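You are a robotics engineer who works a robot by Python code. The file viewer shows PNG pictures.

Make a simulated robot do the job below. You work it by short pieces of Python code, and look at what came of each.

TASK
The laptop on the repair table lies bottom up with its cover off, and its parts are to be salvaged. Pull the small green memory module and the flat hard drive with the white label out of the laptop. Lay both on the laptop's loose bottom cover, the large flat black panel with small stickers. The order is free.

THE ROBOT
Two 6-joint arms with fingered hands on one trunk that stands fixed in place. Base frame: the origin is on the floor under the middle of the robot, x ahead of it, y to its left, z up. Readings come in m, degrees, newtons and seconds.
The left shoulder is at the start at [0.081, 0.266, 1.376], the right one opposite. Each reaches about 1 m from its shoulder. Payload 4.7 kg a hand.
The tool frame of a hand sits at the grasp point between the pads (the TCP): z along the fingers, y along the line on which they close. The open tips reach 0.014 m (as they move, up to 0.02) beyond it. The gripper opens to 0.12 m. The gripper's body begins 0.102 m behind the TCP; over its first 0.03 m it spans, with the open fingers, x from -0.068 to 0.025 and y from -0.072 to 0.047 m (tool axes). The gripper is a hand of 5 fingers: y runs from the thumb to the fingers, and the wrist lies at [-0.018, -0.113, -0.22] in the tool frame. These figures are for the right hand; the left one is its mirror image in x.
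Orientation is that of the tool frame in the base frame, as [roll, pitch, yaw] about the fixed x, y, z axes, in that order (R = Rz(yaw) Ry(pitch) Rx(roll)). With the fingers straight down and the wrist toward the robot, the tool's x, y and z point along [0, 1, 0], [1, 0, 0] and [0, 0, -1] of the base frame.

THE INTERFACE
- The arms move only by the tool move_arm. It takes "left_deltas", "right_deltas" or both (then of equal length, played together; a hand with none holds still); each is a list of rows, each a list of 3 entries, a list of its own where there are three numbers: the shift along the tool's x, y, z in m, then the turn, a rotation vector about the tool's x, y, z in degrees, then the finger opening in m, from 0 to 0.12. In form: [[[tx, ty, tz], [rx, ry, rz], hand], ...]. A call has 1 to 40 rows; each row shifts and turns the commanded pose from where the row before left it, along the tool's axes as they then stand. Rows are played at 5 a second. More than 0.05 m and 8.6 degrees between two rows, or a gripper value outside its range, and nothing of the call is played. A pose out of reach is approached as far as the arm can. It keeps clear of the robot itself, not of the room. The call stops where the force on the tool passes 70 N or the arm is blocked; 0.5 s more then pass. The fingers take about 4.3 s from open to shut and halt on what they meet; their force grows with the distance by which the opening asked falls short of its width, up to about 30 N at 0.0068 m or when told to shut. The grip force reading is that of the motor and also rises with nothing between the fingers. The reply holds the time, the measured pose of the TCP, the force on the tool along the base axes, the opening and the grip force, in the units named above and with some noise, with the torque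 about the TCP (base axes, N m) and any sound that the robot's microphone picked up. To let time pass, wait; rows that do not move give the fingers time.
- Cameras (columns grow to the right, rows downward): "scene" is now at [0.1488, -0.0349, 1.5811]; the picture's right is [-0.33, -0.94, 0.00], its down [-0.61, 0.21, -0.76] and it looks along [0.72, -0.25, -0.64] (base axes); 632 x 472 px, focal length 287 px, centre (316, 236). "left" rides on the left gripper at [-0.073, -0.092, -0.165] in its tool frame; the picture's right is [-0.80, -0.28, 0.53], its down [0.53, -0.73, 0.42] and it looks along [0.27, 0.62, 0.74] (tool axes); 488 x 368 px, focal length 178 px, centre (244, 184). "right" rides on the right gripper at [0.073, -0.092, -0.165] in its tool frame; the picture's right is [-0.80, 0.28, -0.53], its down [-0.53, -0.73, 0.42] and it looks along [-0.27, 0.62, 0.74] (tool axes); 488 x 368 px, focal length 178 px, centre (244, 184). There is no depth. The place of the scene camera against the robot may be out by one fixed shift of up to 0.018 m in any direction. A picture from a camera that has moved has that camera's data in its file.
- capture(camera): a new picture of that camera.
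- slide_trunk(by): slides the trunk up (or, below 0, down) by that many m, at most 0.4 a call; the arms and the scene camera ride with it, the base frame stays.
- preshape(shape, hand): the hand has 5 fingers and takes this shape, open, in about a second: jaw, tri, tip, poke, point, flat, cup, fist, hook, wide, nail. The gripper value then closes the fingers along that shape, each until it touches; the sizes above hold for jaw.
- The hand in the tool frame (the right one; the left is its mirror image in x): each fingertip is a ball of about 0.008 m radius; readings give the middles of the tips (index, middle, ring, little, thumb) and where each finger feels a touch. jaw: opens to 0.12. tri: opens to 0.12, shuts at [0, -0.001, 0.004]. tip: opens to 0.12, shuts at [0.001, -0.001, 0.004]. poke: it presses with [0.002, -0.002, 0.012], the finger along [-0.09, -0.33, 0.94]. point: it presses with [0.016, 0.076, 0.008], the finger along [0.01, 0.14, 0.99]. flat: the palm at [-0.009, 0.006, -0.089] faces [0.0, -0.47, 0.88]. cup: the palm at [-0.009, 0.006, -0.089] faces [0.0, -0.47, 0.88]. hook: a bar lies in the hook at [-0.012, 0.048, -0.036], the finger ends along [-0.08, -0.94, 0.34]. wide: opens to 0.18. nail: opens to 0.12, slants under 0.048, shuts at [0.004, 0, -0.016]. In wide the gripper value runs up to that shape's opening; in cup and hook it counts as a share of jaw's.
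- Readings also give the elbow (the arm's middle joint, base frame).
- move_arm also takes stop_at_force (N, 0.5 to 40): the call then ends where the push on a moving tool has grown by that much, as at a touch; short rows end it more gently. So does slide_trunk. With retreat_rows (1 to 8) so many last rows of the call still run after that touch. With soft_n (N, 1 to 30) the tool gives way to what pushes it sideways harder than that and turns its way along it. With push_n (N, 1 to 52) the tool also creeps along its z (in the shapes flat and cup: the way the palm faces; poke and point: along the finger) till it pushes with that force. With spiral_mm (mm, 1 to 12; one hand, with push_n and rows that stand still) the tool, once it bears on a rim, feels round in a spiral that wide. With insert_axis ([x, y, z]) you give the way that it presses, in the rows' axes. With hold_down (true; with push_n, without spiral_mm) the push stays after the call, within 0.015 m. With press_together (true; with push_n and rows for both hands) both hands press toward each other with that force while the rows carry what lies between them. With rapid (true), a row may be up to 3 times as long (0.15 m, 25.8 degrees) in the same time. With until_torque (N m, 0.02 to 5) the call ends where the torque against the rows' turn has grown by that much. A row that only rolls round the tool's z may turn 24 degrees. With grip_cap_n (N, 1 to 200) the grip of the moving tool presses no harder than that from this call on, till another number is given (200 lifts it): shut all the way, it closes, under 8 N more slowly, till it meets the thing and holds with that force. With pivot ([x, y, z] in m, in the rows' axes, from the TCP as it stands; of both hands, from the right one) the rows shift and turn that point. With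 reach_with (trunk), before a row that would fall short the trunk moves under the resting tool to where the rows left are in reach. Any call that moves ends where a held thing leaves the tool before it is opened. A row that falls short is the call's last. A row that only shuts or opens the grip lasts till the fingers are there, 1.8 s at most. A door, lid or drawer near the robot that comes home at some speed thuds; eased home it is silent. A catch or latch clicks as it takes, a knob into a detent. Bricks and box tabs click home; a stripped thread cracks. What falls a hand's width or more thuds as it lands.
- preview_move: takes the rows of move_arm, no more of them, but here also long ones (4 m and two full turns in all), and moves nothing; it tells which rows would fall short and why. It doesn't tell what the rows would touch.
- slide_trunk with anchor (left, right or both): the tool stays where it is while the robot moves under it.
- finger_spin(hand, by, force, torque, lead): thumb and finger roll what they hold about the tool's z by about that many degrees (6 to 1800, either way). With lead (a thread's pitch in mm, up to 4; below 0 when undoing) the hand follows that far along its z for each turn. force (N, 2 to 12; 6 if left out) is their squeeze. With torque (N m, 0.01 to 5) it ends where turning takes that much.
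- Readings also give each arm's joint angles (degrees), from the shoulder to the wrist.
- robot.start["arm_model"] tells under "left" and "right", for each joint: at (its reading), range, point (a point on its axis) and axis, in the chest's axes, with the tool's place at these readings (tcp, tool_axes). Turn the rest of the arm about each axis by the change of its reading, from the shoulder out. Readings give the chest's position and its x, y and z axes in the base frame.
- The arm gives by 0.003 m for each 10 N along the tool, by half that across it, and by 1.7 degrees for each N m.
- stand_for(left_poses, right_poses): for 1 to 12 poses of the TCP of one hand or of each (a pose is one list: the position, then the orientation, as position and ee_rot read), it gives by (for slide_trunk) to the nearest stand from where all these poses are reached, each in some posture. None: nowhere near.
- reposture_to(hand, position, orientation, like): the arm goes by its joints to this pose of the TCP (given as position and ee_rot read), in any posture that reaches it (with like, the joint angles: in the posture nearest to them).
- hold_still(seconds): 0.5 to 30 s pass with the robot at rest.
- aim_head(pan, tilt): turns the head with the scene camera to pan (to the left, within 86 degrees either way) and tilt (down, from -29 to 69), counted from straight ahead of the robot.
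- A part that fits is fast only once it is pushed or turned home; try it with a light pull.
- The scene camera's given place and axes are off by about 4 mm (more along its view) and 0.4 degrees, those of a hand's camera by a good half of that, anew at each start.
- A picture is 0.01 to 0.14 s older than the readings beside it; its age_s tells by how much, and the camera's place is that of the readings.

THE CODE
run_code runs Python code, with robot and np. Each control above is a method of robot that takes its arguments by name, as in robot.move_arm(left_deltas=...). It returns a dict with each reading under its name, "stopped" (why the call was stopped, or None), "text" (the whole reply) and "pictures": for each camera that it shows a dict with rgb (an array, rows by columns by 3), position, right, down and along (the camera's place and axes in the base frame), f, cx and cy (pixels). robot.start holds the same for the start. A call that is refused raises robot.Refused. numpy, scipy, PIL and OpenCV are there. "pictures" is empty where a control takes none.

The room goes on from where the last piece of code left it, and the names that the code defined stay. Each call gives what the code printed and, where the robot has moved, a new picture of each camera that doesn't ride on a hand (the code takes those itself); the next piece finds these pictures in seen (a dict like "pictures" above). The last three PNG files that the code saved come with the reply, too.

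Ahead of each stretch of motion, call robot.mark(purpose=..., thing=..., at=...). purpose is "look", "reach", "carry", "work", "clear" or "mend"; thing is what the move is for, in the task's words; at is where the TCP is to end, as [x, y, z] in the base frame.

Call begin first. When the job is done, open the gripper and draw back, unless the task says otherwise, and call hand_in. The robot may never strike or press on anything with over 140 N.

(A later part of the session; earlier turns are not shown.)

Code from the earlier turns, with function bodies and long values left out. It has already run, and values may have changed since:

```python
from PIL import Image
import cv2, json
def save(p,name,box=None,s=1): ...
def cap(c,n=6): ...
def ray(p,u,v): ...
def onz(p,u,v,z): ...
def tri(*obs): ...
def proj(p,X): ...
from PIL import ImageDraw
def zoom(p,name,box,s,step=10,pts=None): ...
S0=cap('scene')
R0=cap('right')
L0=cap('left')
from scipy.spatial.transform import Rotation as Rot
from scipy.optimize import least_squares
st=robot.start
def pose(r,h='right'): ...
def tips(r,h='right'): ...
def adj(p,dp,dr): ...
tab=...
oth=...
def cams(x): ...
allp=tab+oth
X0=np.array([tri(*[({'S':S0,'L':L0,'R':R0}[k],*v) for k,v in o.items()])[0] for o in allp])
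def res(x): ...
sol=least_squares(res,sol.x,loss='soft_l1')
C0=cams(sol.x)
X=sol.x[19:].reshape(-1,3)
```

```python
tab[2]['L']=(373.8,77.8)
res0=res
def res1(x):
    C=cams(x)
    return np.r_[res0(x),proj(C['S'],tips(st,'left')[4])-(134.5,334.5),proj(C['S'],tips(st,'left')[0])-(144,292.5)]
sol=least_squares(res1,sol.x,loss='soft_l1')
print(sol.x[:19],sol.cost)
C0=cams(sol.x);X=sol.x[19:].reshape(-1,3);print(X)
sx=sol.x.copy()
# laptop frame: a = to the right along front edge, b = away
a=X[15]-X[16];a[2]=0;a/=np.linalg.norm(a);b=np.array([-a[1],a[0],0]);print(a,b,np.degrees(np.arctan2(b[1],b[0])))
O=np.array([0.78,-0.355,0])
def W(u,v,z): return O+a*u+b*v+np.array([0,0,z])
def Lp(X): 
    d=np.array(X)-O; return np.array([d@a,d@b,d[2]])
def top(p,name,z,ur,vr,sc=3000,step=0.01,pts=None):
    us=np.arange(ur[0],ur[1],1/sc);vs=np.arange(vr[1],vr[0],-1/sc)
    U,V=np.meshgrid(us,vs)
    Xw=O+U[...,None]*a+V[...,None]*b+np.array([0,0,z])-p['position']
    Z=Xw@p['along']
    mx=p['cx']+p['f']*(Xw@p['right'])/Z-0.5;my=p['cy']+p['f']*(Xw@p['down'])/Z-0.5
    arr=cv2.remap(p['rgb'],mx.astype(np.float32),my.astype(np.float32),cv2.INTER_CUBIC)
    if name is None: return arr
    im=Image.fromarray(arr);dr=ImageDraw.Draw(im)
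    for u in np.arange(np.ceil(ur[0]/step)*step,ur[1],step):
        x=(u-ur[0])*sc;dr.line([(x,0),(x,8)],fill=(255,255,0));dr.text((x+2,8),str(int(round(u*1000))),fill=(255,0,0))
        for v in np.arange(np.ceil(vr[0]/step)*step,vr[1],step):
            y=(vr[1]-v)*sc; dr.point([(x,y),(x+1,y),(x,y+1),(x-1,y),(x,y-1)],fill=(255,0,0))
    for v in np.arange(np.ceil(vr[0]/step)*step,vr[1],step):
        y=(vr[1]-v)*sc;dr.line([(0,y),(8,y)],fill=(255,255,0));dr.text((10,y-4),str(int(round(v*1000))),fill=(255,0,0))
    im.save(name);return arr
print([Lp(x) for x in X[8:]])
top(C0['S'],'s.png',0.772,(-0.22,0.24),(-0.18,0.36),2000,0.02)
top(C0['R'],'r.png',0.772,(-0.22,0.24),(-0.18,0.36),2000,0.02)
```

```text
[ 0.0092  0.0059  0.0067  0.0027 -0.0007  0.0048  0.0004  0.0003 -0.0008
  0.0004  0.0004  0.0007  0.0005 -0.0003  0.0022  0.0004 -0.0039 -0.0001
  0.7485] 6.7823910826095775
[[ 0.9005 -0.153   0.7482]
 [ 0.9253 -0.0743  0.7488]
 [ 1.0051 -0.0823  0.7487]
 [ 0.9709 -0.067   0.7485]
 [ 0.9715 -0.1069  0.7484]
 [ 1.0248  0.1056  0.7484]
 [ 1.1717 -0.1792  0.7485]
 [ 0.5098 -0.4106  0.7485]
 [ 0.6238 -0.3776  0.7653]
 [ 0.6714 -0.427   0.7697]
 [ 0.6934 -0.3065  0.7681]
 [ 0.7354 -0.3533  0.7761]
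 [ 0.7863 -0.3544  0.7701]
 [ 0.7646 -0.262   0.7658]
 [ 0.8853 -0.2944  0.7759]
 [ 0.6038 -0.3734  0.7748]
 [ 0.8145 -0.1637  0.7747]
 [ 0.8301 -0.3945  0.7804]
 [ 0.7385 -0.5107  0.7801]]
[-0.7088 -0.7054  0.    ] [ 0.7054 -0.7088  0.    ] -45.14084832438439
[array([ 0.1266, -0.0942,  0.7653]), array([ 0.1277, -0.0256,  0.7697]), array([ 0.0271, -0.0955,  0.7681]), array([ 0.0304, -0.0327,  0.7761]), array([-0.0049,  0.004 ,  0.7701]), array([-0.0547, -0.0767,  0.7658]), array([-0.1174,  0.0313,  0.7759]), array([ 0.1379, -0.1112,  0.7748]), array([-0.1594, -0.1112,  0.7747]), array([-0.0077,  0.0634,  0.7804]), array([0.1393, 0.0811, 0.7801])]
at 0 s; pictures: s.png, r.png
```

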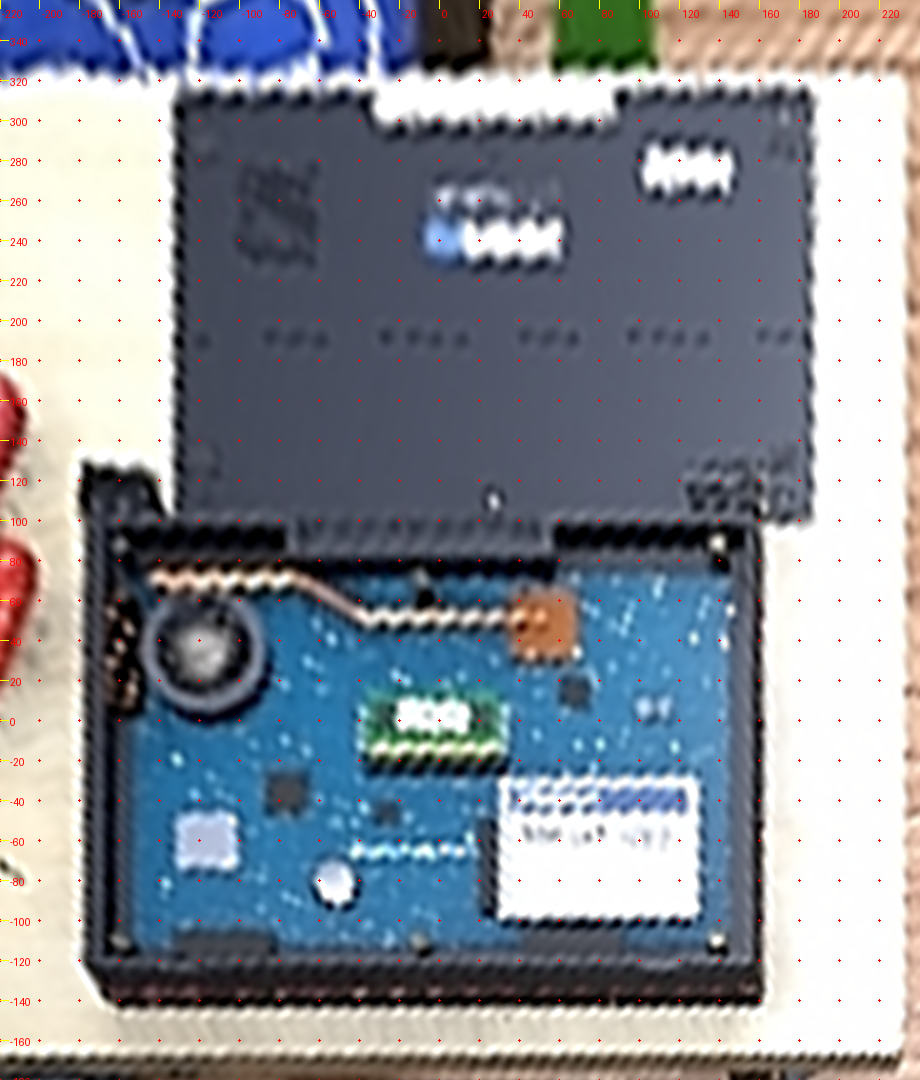

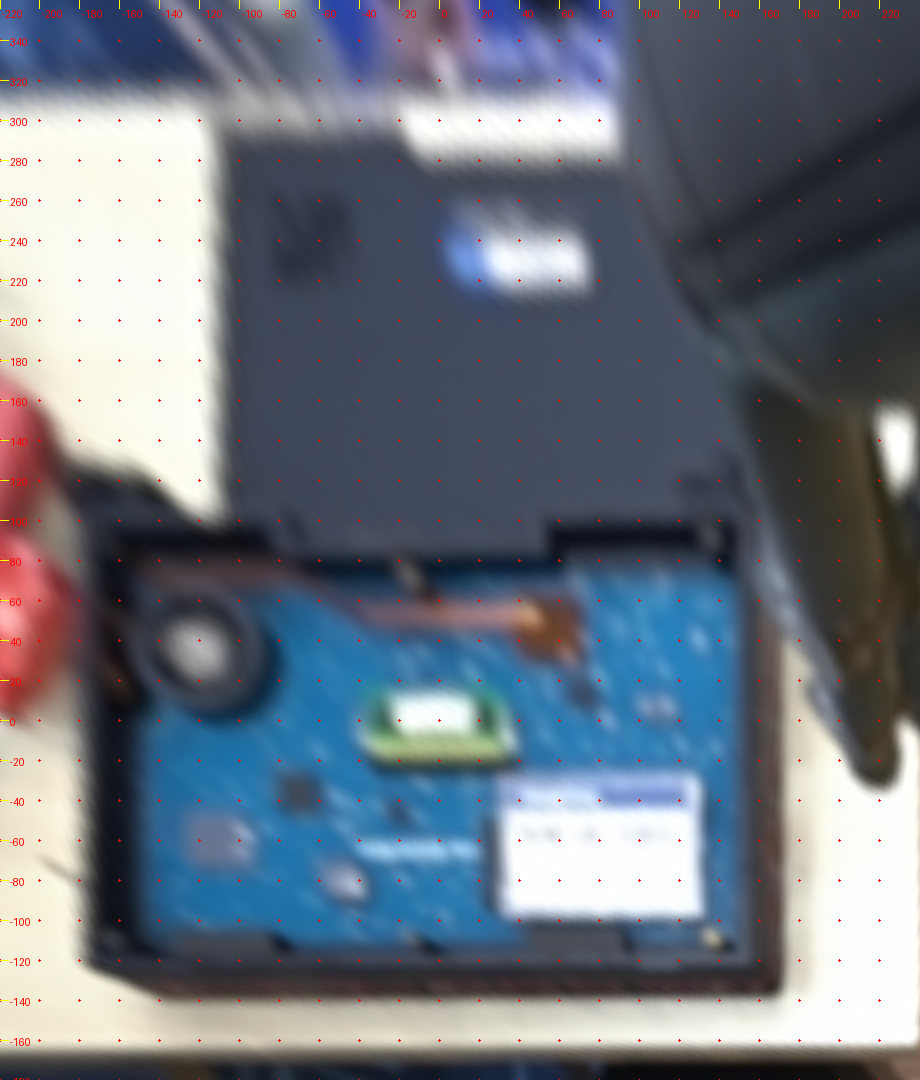

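```python
Sx=C0['S'];Rx=C0['R']
for uv in [(478,385),(463,470)]: 
    x=onz(Sx,*uv,0);print(x,Lp(x))
for uv in [(151,343),(160,367)]: 
    x=onz(Rx,*uv,0);print(x,Lp(x))
x=onz(Sx,478,385,0)
for z in [0.5,0.8,1.0,1.1,1.2,1.3]: print(z,proj(Sx,[x[0],x[1],z]),proj(Rx,[x[0],x[1],z]))
print('wall',[Lp(onz(Sx,*uv,0)) for uv in [(170,471),(245,362)]],[Lp(onz(C0['L'],*uv,0)) for uv in [(296,367),(338,205)]])
print('elbow',Lp(st['right_elbow']),Lp(st['right_position']),[Lp(t) for t in tips(st,'left')])
yaw=np.degrees(np.arctan2(b[1],b[0]))+90
for u,v,z in [(0,0,0.775),(0.08,-0.06,0.775),(0.1,0.17,0.76),(0.1,0.22,0.76),(0,0.16,0.76),(0.03,0.16,0.76),(0,0.2,0.76)]:
    print(u,v,robot.stand_for(right_poses=[list(W(u,v,z))+[180,0,yaw],list(W(u,v,z+0.08))+[180,0,yaw]])['text'])
zoom(S0,'s.png',(400,150,632,472),3,20)
```

```text
[ 0.4947 -1.051   0.    ] [0.6932 0.2921 0.    ]
[ 0.2308 -0.7279  0.    ] [ 0.6524 -0.1231  0.    ]
[ 0.1671 -0.6225  0.    ] [ 0.6231 -0.2427  0.    ]
[ 0.1044 -0.7047  0.    ] [ 0.7256 -0.2286  0.    ]
0.5 [521.1912 333.6083] [311.2766 300.3778]
0.8 [560.412  286.9923] [392.9852 305.9976]
1.0 [596.1722 244.4894] [500.4166 313.3866]
1.1 [618.3095 218.178 ] [593.0298 319.7564]
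1.2 [644.2635 187.3303] [744.5782 330.1798]
1.3 [675.1146 150.6621] [1037.5705  350.3315]
wall [array([-0.4947, -0.685 ,  0.    ]), array([-0.4951, -0.1465,  0.    ])] [array([-0.4993, -0.9689,  0.    ]), array([-0.5005, -0.1329,  0.    ])]
elbow [ 0.7275 -0.3903  1.1064] [ 0.3305 -0.2112  0.9411] [array([-0.4451, -0.4226,  0.955 ]), array([-0.4583, -0.4372,  0.9548]), array([-0.4743, -0.4504,  0.9597]), array([-0.4849, -0.4638,  0.9819]), array([-0.3527, -0.5241,  0.9562])]
0 0 by: -0.3
0.08 -0.06 by: -0.1
0.1 0.17 by: -0.3
0.1 0.22 by: None
0 0.16 by: None
0.03 0.16 by: None
0 0.2 by: None
at 0 s; pictures: scene, s.png
```

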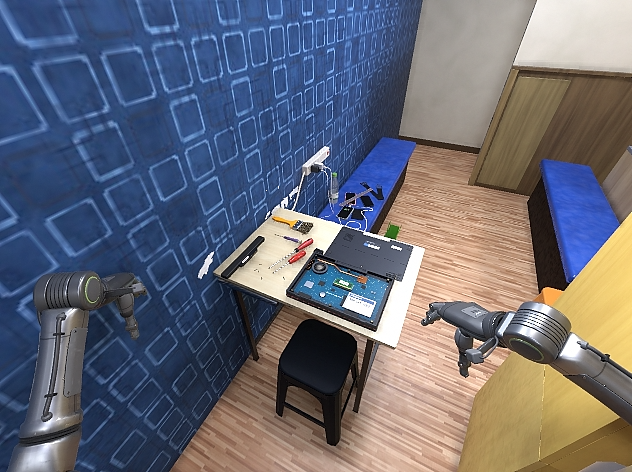

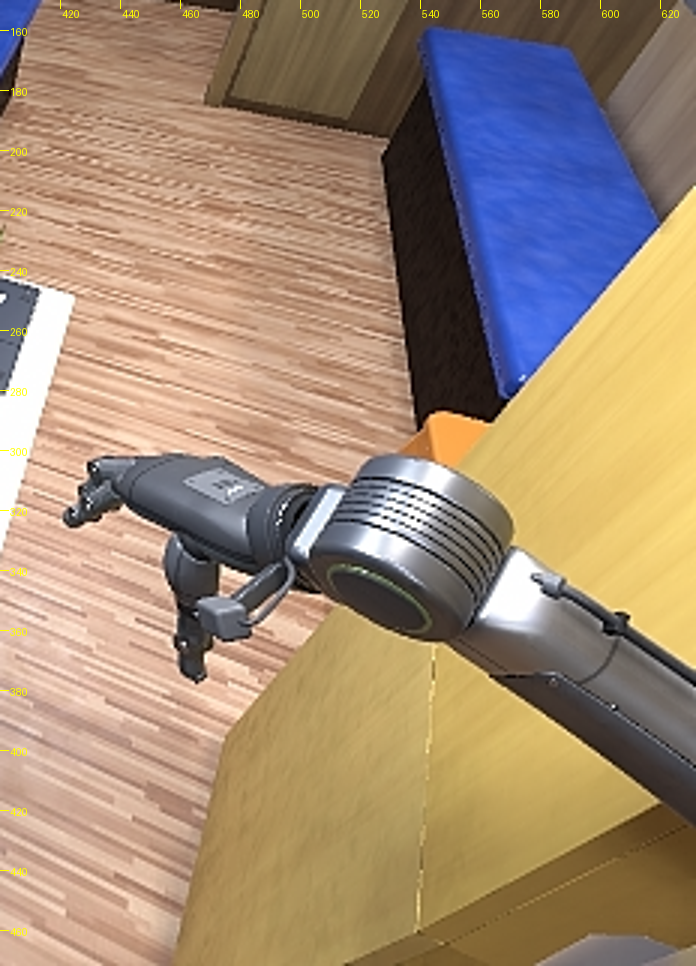

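```python
pts=[[0.167,-0.6225,z] for z in np.arange(0,1.3,0.1)]
zoom(Sx,'s.png',(440,340,632,472),6,20,pts)
zoom(Rx,'r.png',(120,270,400,368),4,20,pts)
AM=st['arm_model']['right']
CH=np.array(st['chest position']);CA=np.array(st['chest axes']).T
def fk(q,ch=None,ca=None,AM=AM):
    ch=CH if ch is None else ch; ca=CA if ca is None else ca
    R=np.eye(3);t=np.zeros(3);pts=[]
    for i in range(7):
        p=np.array(AM['point'][i]);ax=np.array(AM['axis'][i])
        pts.append(ch+ca@(R@p+t))
        Ri=Rot.from_rotvec(ax*np.radians(q[i]-AM['at'][i])).as_matrix()
        t=R@(p-Ri@p)+t;R=R@Ri
    return ch+ca@(R@np.array(AM['tcp'])+t),ca@R@np.array(AM['tool_axes']).T,np.array(pts)
print(fk(st['right_joint angles']))
idx=[0,1,3,4,5,6]
def ik(p,R,q0,ch=None,AM=AM):
    q0=np.array(q0,float)
    def f(x):
        q=q0.copy();q[idx]=x
        pp,RR,_=fk(q,ch,AM=AM)
        return np.r_[(pp-p)*1000,Rot.from_matrix(RR@R.T).as_rotvec()*200]
    rg=np.array(AM['range'])[idx]
    s=least_squares(f,np.clip(q0[idx],rg[:,0]+.01,rg[:,1]-.01),bounds=(rg[:,0],rg[:,1]))
    q=q0.copy();q[idx]=s.x
    return q,np.linalg.norm(s.fun)
```

```text
(array([ 0.3937, -0.4383,  0.9418]), array([[ 0.    ,  1.    ,  0.0002],
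       [ 1.    , -0.    , -0.0004],
       [-0.0004,  0.0002, -1.    ]]), array([[ 0.0698, -0.1923,  1.3718],
       [ 0.0632, -0.2675,  1.3727],
       [ 0.0314, -0.3646,  1.2954],
       [-0.0118, -0.5936,  1.1057],
       [ 0.0929, -0.5627,  1.1099],
       [ 0.2802, -0.4561,  1.1621],
       [ 0.3133, -0.4561,  1.1181]]))
at 0 s; pictures: s.png, r.png
```

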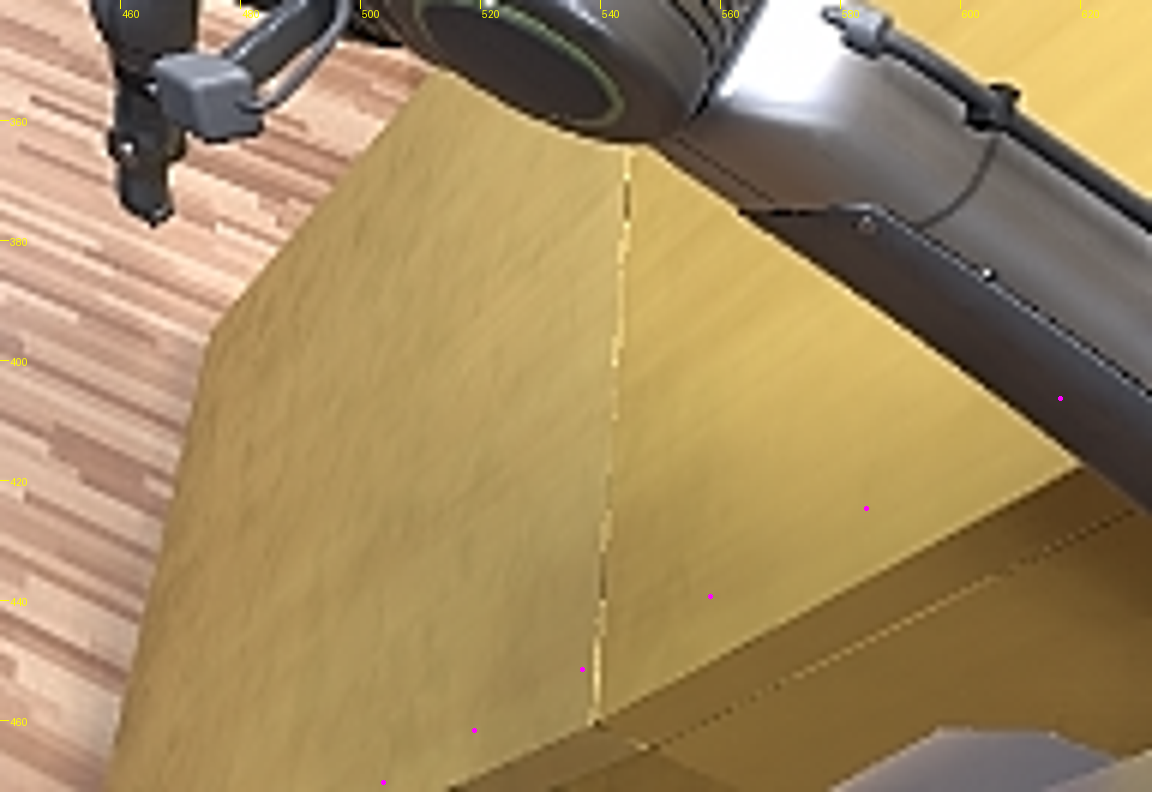

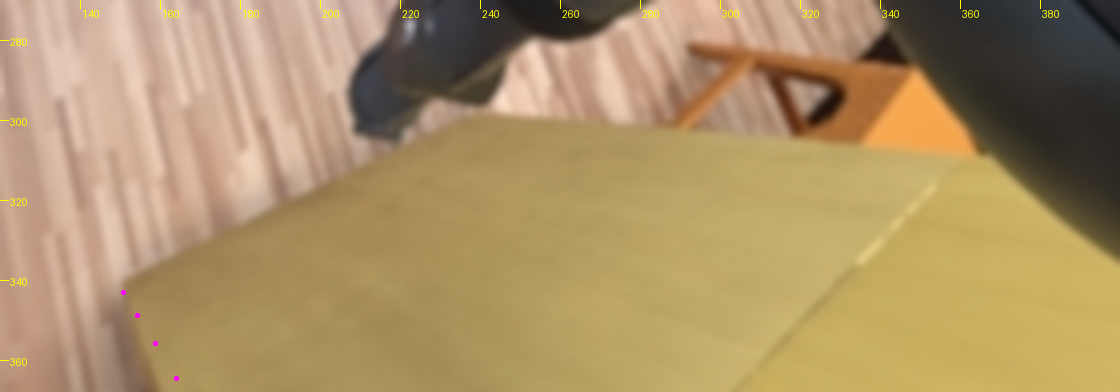

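```python
x,e=tri((Sx,213.3,251.6),(C0['L'],294.5,89));print('wall patch',Lp(x),e)
for uv in [(539,460),(620,417)]:
    o,d=ray(Sx,*uv);print(o+d*(-0.62-o[1])/d[1])
print(onz(Rx,149.5,340.5,0),onz(Rx,238,298.5,0),onz(Sx,475,395,0),onz(Sx,457.5,471,0))
cab=np.array([[0.14,-0.615],[0.47,-0.98],[0.0,-1.45],[-0.33,-1.08]],np.float32)
def clear(pts):
    out=[]
    for i,j in [(1,3),(3,5)]:
        out.append(min(-cv2.pointPolygonTest(cab,tuple(map(float,(pts[i]*(1-s)+pts[j]*s)[:2])),True) for s in np.linspace(0,1,20)))
    return np.array(out)
def Rd(yaw,tilt=0,side=0): # fingers down; tilt>0: fingers lean forward (+tool y)
    return Rot.from_euler('xyz',[180,0,yaw],degrees=True).as_matrix()@Rot.from_rotvec(np.radians([-tilt,side,0])).as_matrix()
p0,R0m=pose(st)
p1=W(0.07,-0.06,0.87);R1=Rd(yaw)
q=st['right_joint angles']
for s in np.linspace(0,1,11):
    R=R0m@Rot.from_rotvec(Rot.from_matrix(R0m.T@R1).as_rotvec()*s).as_matrix()
    q,e=ik(p0+(p1-p0)*s,R,q);pts=fk(q)[2]
    print(round(s,1),q.round(0),round(e,1),pts[3],clear(pts))
for dz in [-.1,-.2,-.3,-.35]:
    ch=CH+[0,0,dz];q,e=ik(p1,R1,q,ch);pts=fk(q,ch)[2];print(dz,q.round(0),round(e,1),pts[3],Lp(pts[3]),clear(pts))
for dz in [-.25,-.3,-.35,-.4]:
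  ch=CH+[0,0,dz]
  for u,v,z,y in [(0,0,.775,yaw),(0.08,-0.06,.775,yaw),(0.1,0.17,.76,yaw),(0.1,0.2,.76,yaw),(0.1,0.2,.76,yaw+25),(0.0,0.15,.76,yaw),(0.0,0.15,.76,yaw+25),(0.0,0.17,.76,yaw+25)]:
    qq,e=ik(W(u,v,z),Rd(y),q,ch);pts=fk(qq,ch)[2];print(dz,u,v,round(y),qq.round(0),round(e,1),Lp(pts[3]))
```

```text
wall patch [-0.503  -0.117   0.8275] [0.0006015877500516088, 0.0006015877500512206]
[ 0.1525 -0.62    0.6876]
[ 0.1532 -0.62    0.989 ]
[ 0.1733 -0.6114  0.    ] [ 0.462  -0.9933  0.    ] [ 0.46   -0.9999  0.    ] [ 0.2358 -0.7029  0.    ]
0.0 [-17.  50.   0. 135.  32. -71.  30.] 0.0 [-0.0087 -0.5928  1.1039] [0.1203 0.0831]
0.1 [-11.  43.   0. 133.  28. -78.  30.] 0.0 [ 0.021  -0.5599  1.0625] [0.1229 0.0965]
0.2 [ -7.  37.   0. 130.  23. -83.  29.] 0.0 [ 0.0519 -0.5258  1.0306] [0.1254 0.1137]
0.3 [ -3.  32.   0. 127.  17. -87.  29.] 0.0 [ 0.0828 -0.4921  1.0074] [0.1356 0.1342]
0.4 [  1.  27.   0. 123.  11. -89.  30.] 0.0 [ 0.113  -0.46    0.9916] [0.1573 0.1573]
0.5 [  5.  23.   0. 119.   6. -90.  31.] 0.0 [ 0.1421 -0.4305  0.9821] [0.1845 0.1845]
0.6 [  9.  19.   0. 114.   0. -90.  32.] 0.0 [ 0.1704 -0.4039  0.978 ] [0.2133 0.2133]
0.7 [ 12.  16.   0. 108.  -5. -90.  35.] 0.0 [ 0.1982 -0.3805  0.9782] [0.2416 0.2416]
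0.8 [ 16.  14.   0. 102.  -9. -89.  38.] 0.0 [ 0.2257 -0.3601  0.9823] [0.2689 0.2689]
0.9 [ 20.  12.   0.  96. -13. -88.  43.] 0.0 [ 0.2534 -0.3425  0.9901] [0.2952 0.2952]
1.0 [ 24.  10.   0.  88. -17. -87.  48.] 0.0 [ 0.2818 -0.327   1.0014] [0.3163 0.321 ]
-0.1 [  29.   13.    0.   98.  -14. -102.   44.] 0.0 [ 0.3166 -0.344   0.9256] [ 0.3207 -0.3347  0.9256] [0.3125 0.3235]
-0.2 [  37.   17.    0.  104.  -11. -115.   42.] 0.0 [ 0.3646 -0.3629  0.8682] [ 0.3    -0.2874  0.8682] [0.3113 0.3376]
-0.3 [  41.   22.    0.  109.   -6. -115.   42.] 42.4 [ 0.3882 -0.3892  0.8015] [ 0.3018 -0.2521  0.8015] [0.3026 0.3356]
-0.35 [  44.   29.    0.  111.    7. -115.   47.] 60.6 [ 0.3979 -0.4334  0.7879] [ 0.3261 -0.2139  0.7879] [0.282  0.3131]
-0.25 0 0 45 [ 43.  15.   0.  81. -12. -99.  46.] 0.0 [ 0.2565 -0.2812  0.8461]
-0.25 0.08 -0.06 45 [  32.   16.    0.  103.  -11. -110.   43.] 0.0 [ 0.3196 -0.3074  0.7947]
-0.25 0.1 0.17 45 [ 48.  32.   0.  55.   4. -77.  41.] 0.0 [ 0.3185 -0.1954  0.9201]
-0.25 0.1 0.2 45 [ 53.  32.   0.  43.   4. -70.  39.] 0.0 [ 0.3009 -0.1838  0.9523]
-0.25 0.1 0.2 70 [ 51.  36.   0.  44.  23. -63.  10.] 0.0 [ 0.333  -0.1746  0.9517]
-0.25 0.0 0.15 45 [ 58.  24.   0.  39.  -5. -72.  45.] 0.0 [ 0.2309 -0.2116  0.96  ]
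-0.25 0.0 0.15 70 [ 55.  27.   0.  44.  13. -66.  17.] 0.0 [ 0.2674 -0.2     0.9464]
-0.25 0.0 0.17 70 [ 59.  28.   0.  34.  14. -60.  14.] 0.0 [ 0.2539 -0.1923  0.9752]
-0.3 0 0 45 [  46.   17.    0.   84.  -11. -104.   44.] 0.0 [ 0.2484 -0.2647  0.8183]
-0.3 0.08 -0.06 45 [  36.   19.    0.  106.  -10. -115.   42.] 4.2 [ 0.3107 -0.2842  0.7665]
-0.3 0.1 0.17 45 [ 50.  33.   0.  58.   5. -83.  40.] 0.0 [ 0.3192 -0.185   0.8883]
-0.3 0.1 0.2 45 [ 55.  34.   0.  48.   5. -76.  38.] 0.0 [ 0.304  -0.1757  0.9176]
-0.3 0.1 0.2 70 [ 53.  38.   0.  48.  24. -70.  11.] 0.0 [ 0.3369 -0.1665  0.9176]
-0.3 0.0 0.15 45 [ 60.  25.   0.  44.  -3. -78.  43.] 0.0 [ 0.2329 -0.204   0.9233]
-0.3 0.0 0.15 70 [ 56.  29.   0.  49.  14. -72.  17.] 0.0 [ 0.269  -0.1916  0.9117]
-0.3 0.0 0.17 70 [ 60.  30.   0.  40.  15. -67.  15.] 0.0 [ 0.2585 -0.1854  0.9366]
-0.35 0 0 45 [  50.   18.    0.   85.   -9. -110.   43.] 0.0 [ 0.2392 -0.2481  0.7948]
-0.35 0.08 -0.06 45 [  38.   21.    0.  109.   -7. -115.   42.] 26.0 [ 0.3121 -0.2673  0.7316]
-0.35 0.1 0.17 45 [ 53.  35.   0.  61.   6. -88.  38.] 0.0 [ 0.3169 -0.1747  0.8609]
-0.35 0.1 0.2 45 [ 57.  36.   0.  50.   6. -82.  36.] 0.0 [ 0.3035 -0.1673  0.8885]
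-0.35 0.1 0.2 70 [ 55.  40.   0.  51.  24. -75.  11.] 0.0 [ 0.337  -0.1581  0.8888]
-0.35 0.0 0.15 45 [ 62.  26.   0.  47.  -2. -83.  42.] 0.0 [ 0.2315 -0.1962  0.8933]
-0.35 0.0 0.15 70 [ 59.  31.   0.  51.  15. -77.  17.] 0.0 [ 0.2675 -0.183   0.8828]
-0.35 0.0 0.17 70 [ 62.  31.   0.  43.  15. -73.  15.] 0.0 [ 0.2586 -0.1782  0.9057]
-0.4 0 0 45 [  54.   20.    0.   86.   -8. -114.   42.] 0.0 [ 0.2295 -0.2324  0.7753]
-0.4 0.08 -0.06 45 [  40.   25.    0.  111.   -1. -115.   44.] 46.1 [ 0.3215 -0.2414  0.705 ]
-0.4 0.1 0.17 45 [ 57.  37.   0.  62.   7. -92.  37.] 0.0 [ 0.3123 -0.1651  0.8374]
-0.4 0.1 0.2 45 [ 61.  37.   0.  51.   7. -86.  35.] 0.0 [ 0.3001 -0.1597  0.8641]
-0.4 0.1 0.2 70 [ 58.  41.   0.  52.  25. -79.  11.] 0.0 [ 0.3339 -0.1504  0.8643]
-0.4 0.0 0.15 45 [ 65.  28.   0.  48.  -2. -87.  40.] 0.0 [ 0.2278 -0.189   0.8689]
-0.4 0.0 0.15 70 [ 62.  32.   0.  52.  15. -82.  17.] 0.0 [ 0.2635 -0.1751  0.8586]
-0.4 0.0 0.17 70 [ 65.  32.   0.  45.  16. -77.  15.] 0.0 [ 0.2557 -0.1717  0.8807]
at 0 s; pictures: none, as the robot has not moved
```

```python
last=st
def show(r):
    p,R=pose(r)
    print('t',r['clock'],'stop',r['stopped'],'| L',Lp(p),'rot',r['right_ee_rot'],'F(L)',np.round([np.dot(r['right_ft_force'],a),np.dot(r['right_ft_force'],b),r['right_ft_force'][2]],1),'T',r['right_torque'],'w',r['right_gripper_width'],'gf',r['right_grip_force'],'q',r['right_joint angles'])
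    print({k:v for k,v in r.items() if (k not in st or k=='right_fingertips') and not k.startswith('left')})
def rows_from(poses,ws,start=None):
    p,R=pose(last) if start is None else start
    rows=[]
    for (pp,RR),w in zip(poses,ws):
        rows.append([list(map(float,R.T@(pp-p))),list(map(float,Rot.from_matrix(R.T@RR).as_rotvec(degrees=True))),float(w)])
        p,R=pp,RR
    return rows
def line(p1,R1,w,n=None,w0=None,vmax=0.04,start=None):
    p,R=pose(last) if start is None else start
    rv=Rot.from_matrix(R.T@R1).as_rotvec()
    if n is None: n=int(max(2,np.ceil(1.5*np.linalg.norm(p1-p)/vmax),np.ceil(1.5*np.degrees(np.linalg.norm(rv))/7.5)))
    t=np.arange(1,n+1)/n;s=3*t**2-2*t**3
    ws=[w]*n if w0 is None else w0+(w-w0)*t
    return rows_from([(p+(p1-p)*k,R@Rot.from_rotvec(rv*k).as_matrix()) for k in s],ws,(p,R))
def go(rows,**kw):
    global last
    last=robot.move_arm(right_deltas=rows,**kw);show(last);return last
p1=W(0.075,-0.06,0.85)
rows=line(p1,Rd(yaw),0.1,w0=0.12)
print(robot.preview_move(right_deltas=rows)['text'])
robot.mark(purpose='reach',thing='hard drive',at=list(map(float,p1)))
go(rows)
R1a=cap('right',4)
last=robot.slide_trunk(by=-0.2,anchor='right');show(last);print(last['text'])
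R1=cap('right');S1=cap('scene')
save(R1,'r.png',None,2)
```

```text
every row is in reach
right fingertips at the last pose, as now bent (base frame): [[0.737, -0.408, 0.848], [0.723, -0.422, 0.847], [0.709, -0.436, 0.852], [0.695, -0.448, 0.874], [0.635, -0.315, 0.849]]
t 4.0 stop None | L [ 0.0753 -0.0604  0.8526] rot [180.0, -0.1, 44.9] F(L) [ 0.5 -1.1 -0.1] T [-0.05, -0.04, 0.01] w 0.0977 gf 0.0 q [22.4, 9.9, 0.0, 88.1, -17.2, -84.8, 48.0]
{'right_fingertips': [[0.0072, 0.0583, 0.0052], [-0.0129, 0.058, 0.0052], [-0.0326, 0.0583, -0.0008], [-0.0515, 0.059, -0.0181], [0.0007, -0.059, 0.0027]], "right joints allow a turn about the tool's z of": [110.0, -160.0]}
t 7.4 stop None | L [ 0.0756 -0.062   0.8524] rot [180.0, -0.1, 44.9] F(L) [-0.2 -0.8 -0.4] T [0.0, 0.02, 0.02] w 0.0977 gf 0.0 q [34.5, 17.1, 0.0, 105.4, -10.9, -113.6, 42.5]
{'right_fingertips': [[0.0072, 0.0583, 0.0052], [-0.0129, 0.058, 0.0052], [-0.0326, 0.0583, -0.0008], [-0.0515, 0.059, -0.0181], [0.0007, -0.059, 0.0027]]}
clock: 7.4
left_position: [0.7298, 0.2658, 0.7594]
left_ee_rot: [-180.0, -0.1, 90.1]
left_ft_force: [-0.3, 0.2, -0.6]
left_torque: [0.03, -0.01, 0.03]
left_gripper_width: 0.1197
left_grip_force: 0.0
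left_shape: jaw
left_fingertips: [[-0.0066, 0.0682, 0.0046], [0.013, 0.0673, 0.0048], [0.0337, 0.0694, 0.0], [0.0507, 0.0675, -0.0222], [0.0004, -0.0689, 0.0034]]
left_joint angles: [30.5, 12.0, 0.0, 94.4, 8.4, -86.7, 9.3]
left_elbow: [0.3255, 0.3326, 0.8305]
right_position: [0.6827, -0.3644, 0.8524]
right_ee_rot: [180.0, -0.1, 44.9]
right_ft_force: [-0.4, 0.7, -0.4]
right_torque: [0.0, 0.02, 0.02]
right_gripper_width: 0.0977
right_grip_force: 0.0
right_shape: jaw
right_fingertips: [[0.0072, 0.0583, 0.0052], [-0.0129, 0.058, 0.0052], [-0.0326, 0.0583, -0.0008], [-0.0515, 0.059, -0.0181], [0.0007, -0.059, 0.0027]]
right_joint angles: [34.5, 17.1, 0.0, 105.4, -10.9, -113.6, 42.5]
right_elbow: [0.3497, -0.3644, 0.8601]
trunk travel left (down, up): [-0.65, 0.29]
chest position: [0.0055, -0.0004, 1.1734]
chest axes: [[1.0, 0.0, -0.0046], [0.0, 1.0, 0.0002], [0.0046, -0.0002, 1.0]]
head pan, tilt: [-19.4, 40.0]
at 7 s; pictures: scene, r.png
```

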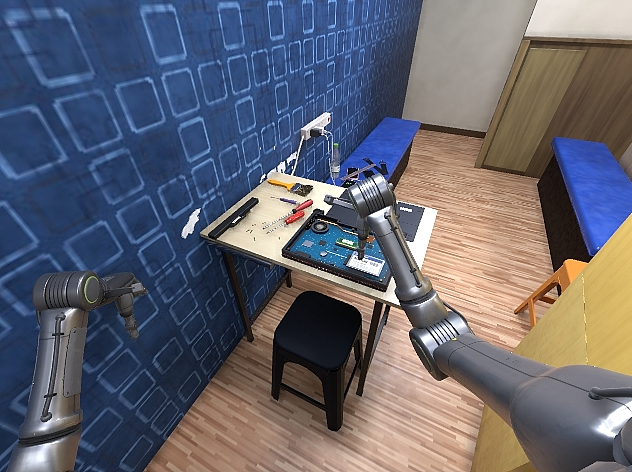

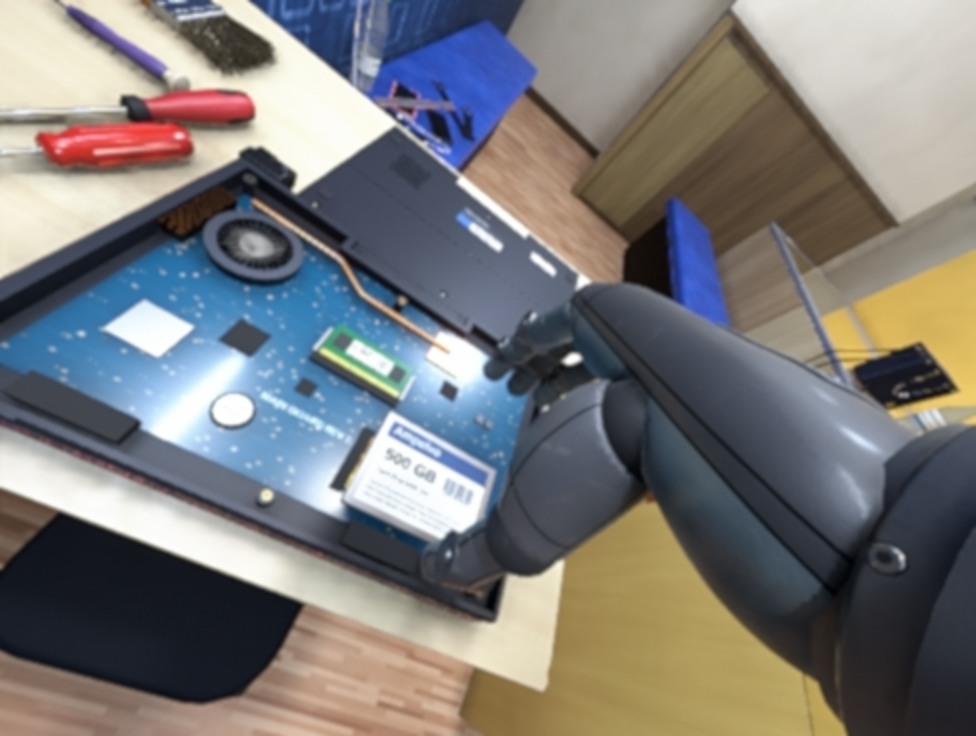

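```python
def capf(c,n=16):
    ps=[robot.capture(camera=c)['pictures'][c] for _ in range(n)]
    p=dict(ps[-1]); p['f32']=np.mean([q['rgb'].astype(np.float32) for q in ps],0);p['rgb']=np.clip(p['f32'],0,255).astype(np.uint8)
    for k in ['position','right','down','along']: p[k]=np.mean([q[k] for q in ps],0)
    return p
def sharp(p,sig=1.0,it=25):
    y=p.get('f32',p['rgb'].astype(np.float32))+1;x=y.copy()
    g=lambda z:cv2.GaussianBlur(z,(0,0),sig)
    for _ in range(it): x=x*g(y/g(x))
    q=dict(p);q['rgb']=np.clip(x-1,0,255).astype(np.uint8);return q
R1=capf('right');R1s=sharp(R1)
zoom(R1s,'r.png',(145,150,235,215),13)
zoom(R1s,'r2.png',(155,195,270,315),9)
zoom(S1,'s.png',(320,220,400,295),13)
```

```text
at 7 s; pictures: r.png, r2.png, s.png
```

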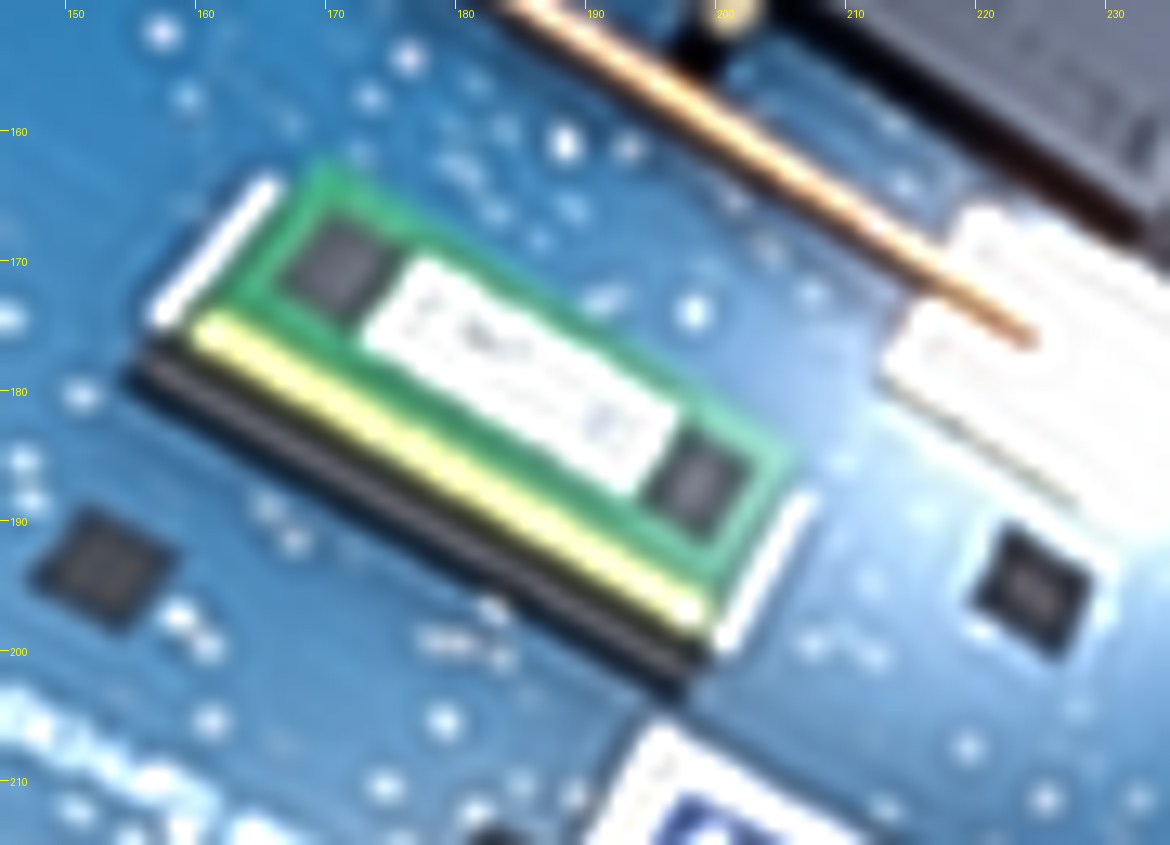

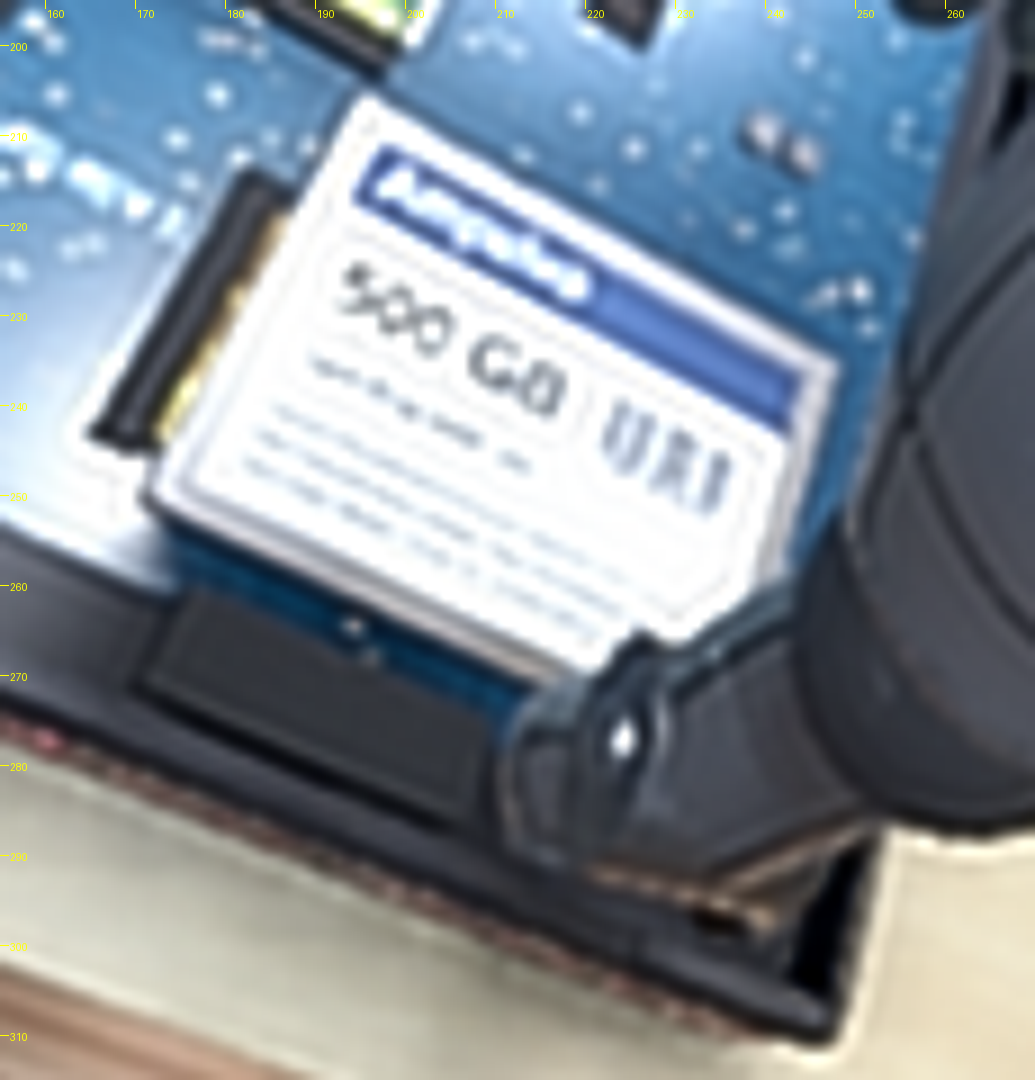

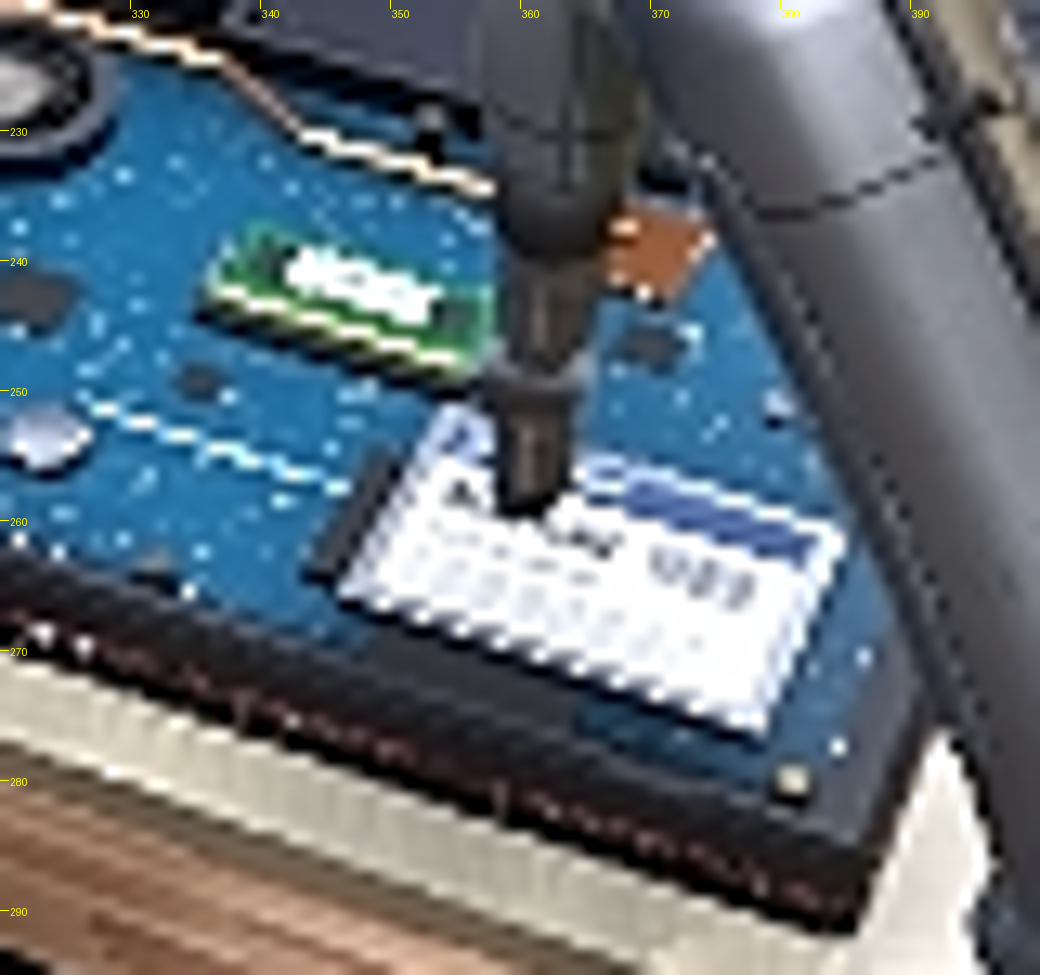

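```python
zoom(R1s,'r.png',(0,70,170,280),5)
zoom(R1s,'r2.png',(130,55,300,185),7)
zoom(S1,'s.png',(275,200,355,275),13)
```

```text
at 7 s; pictures: r.png, r2.png, s.png
```

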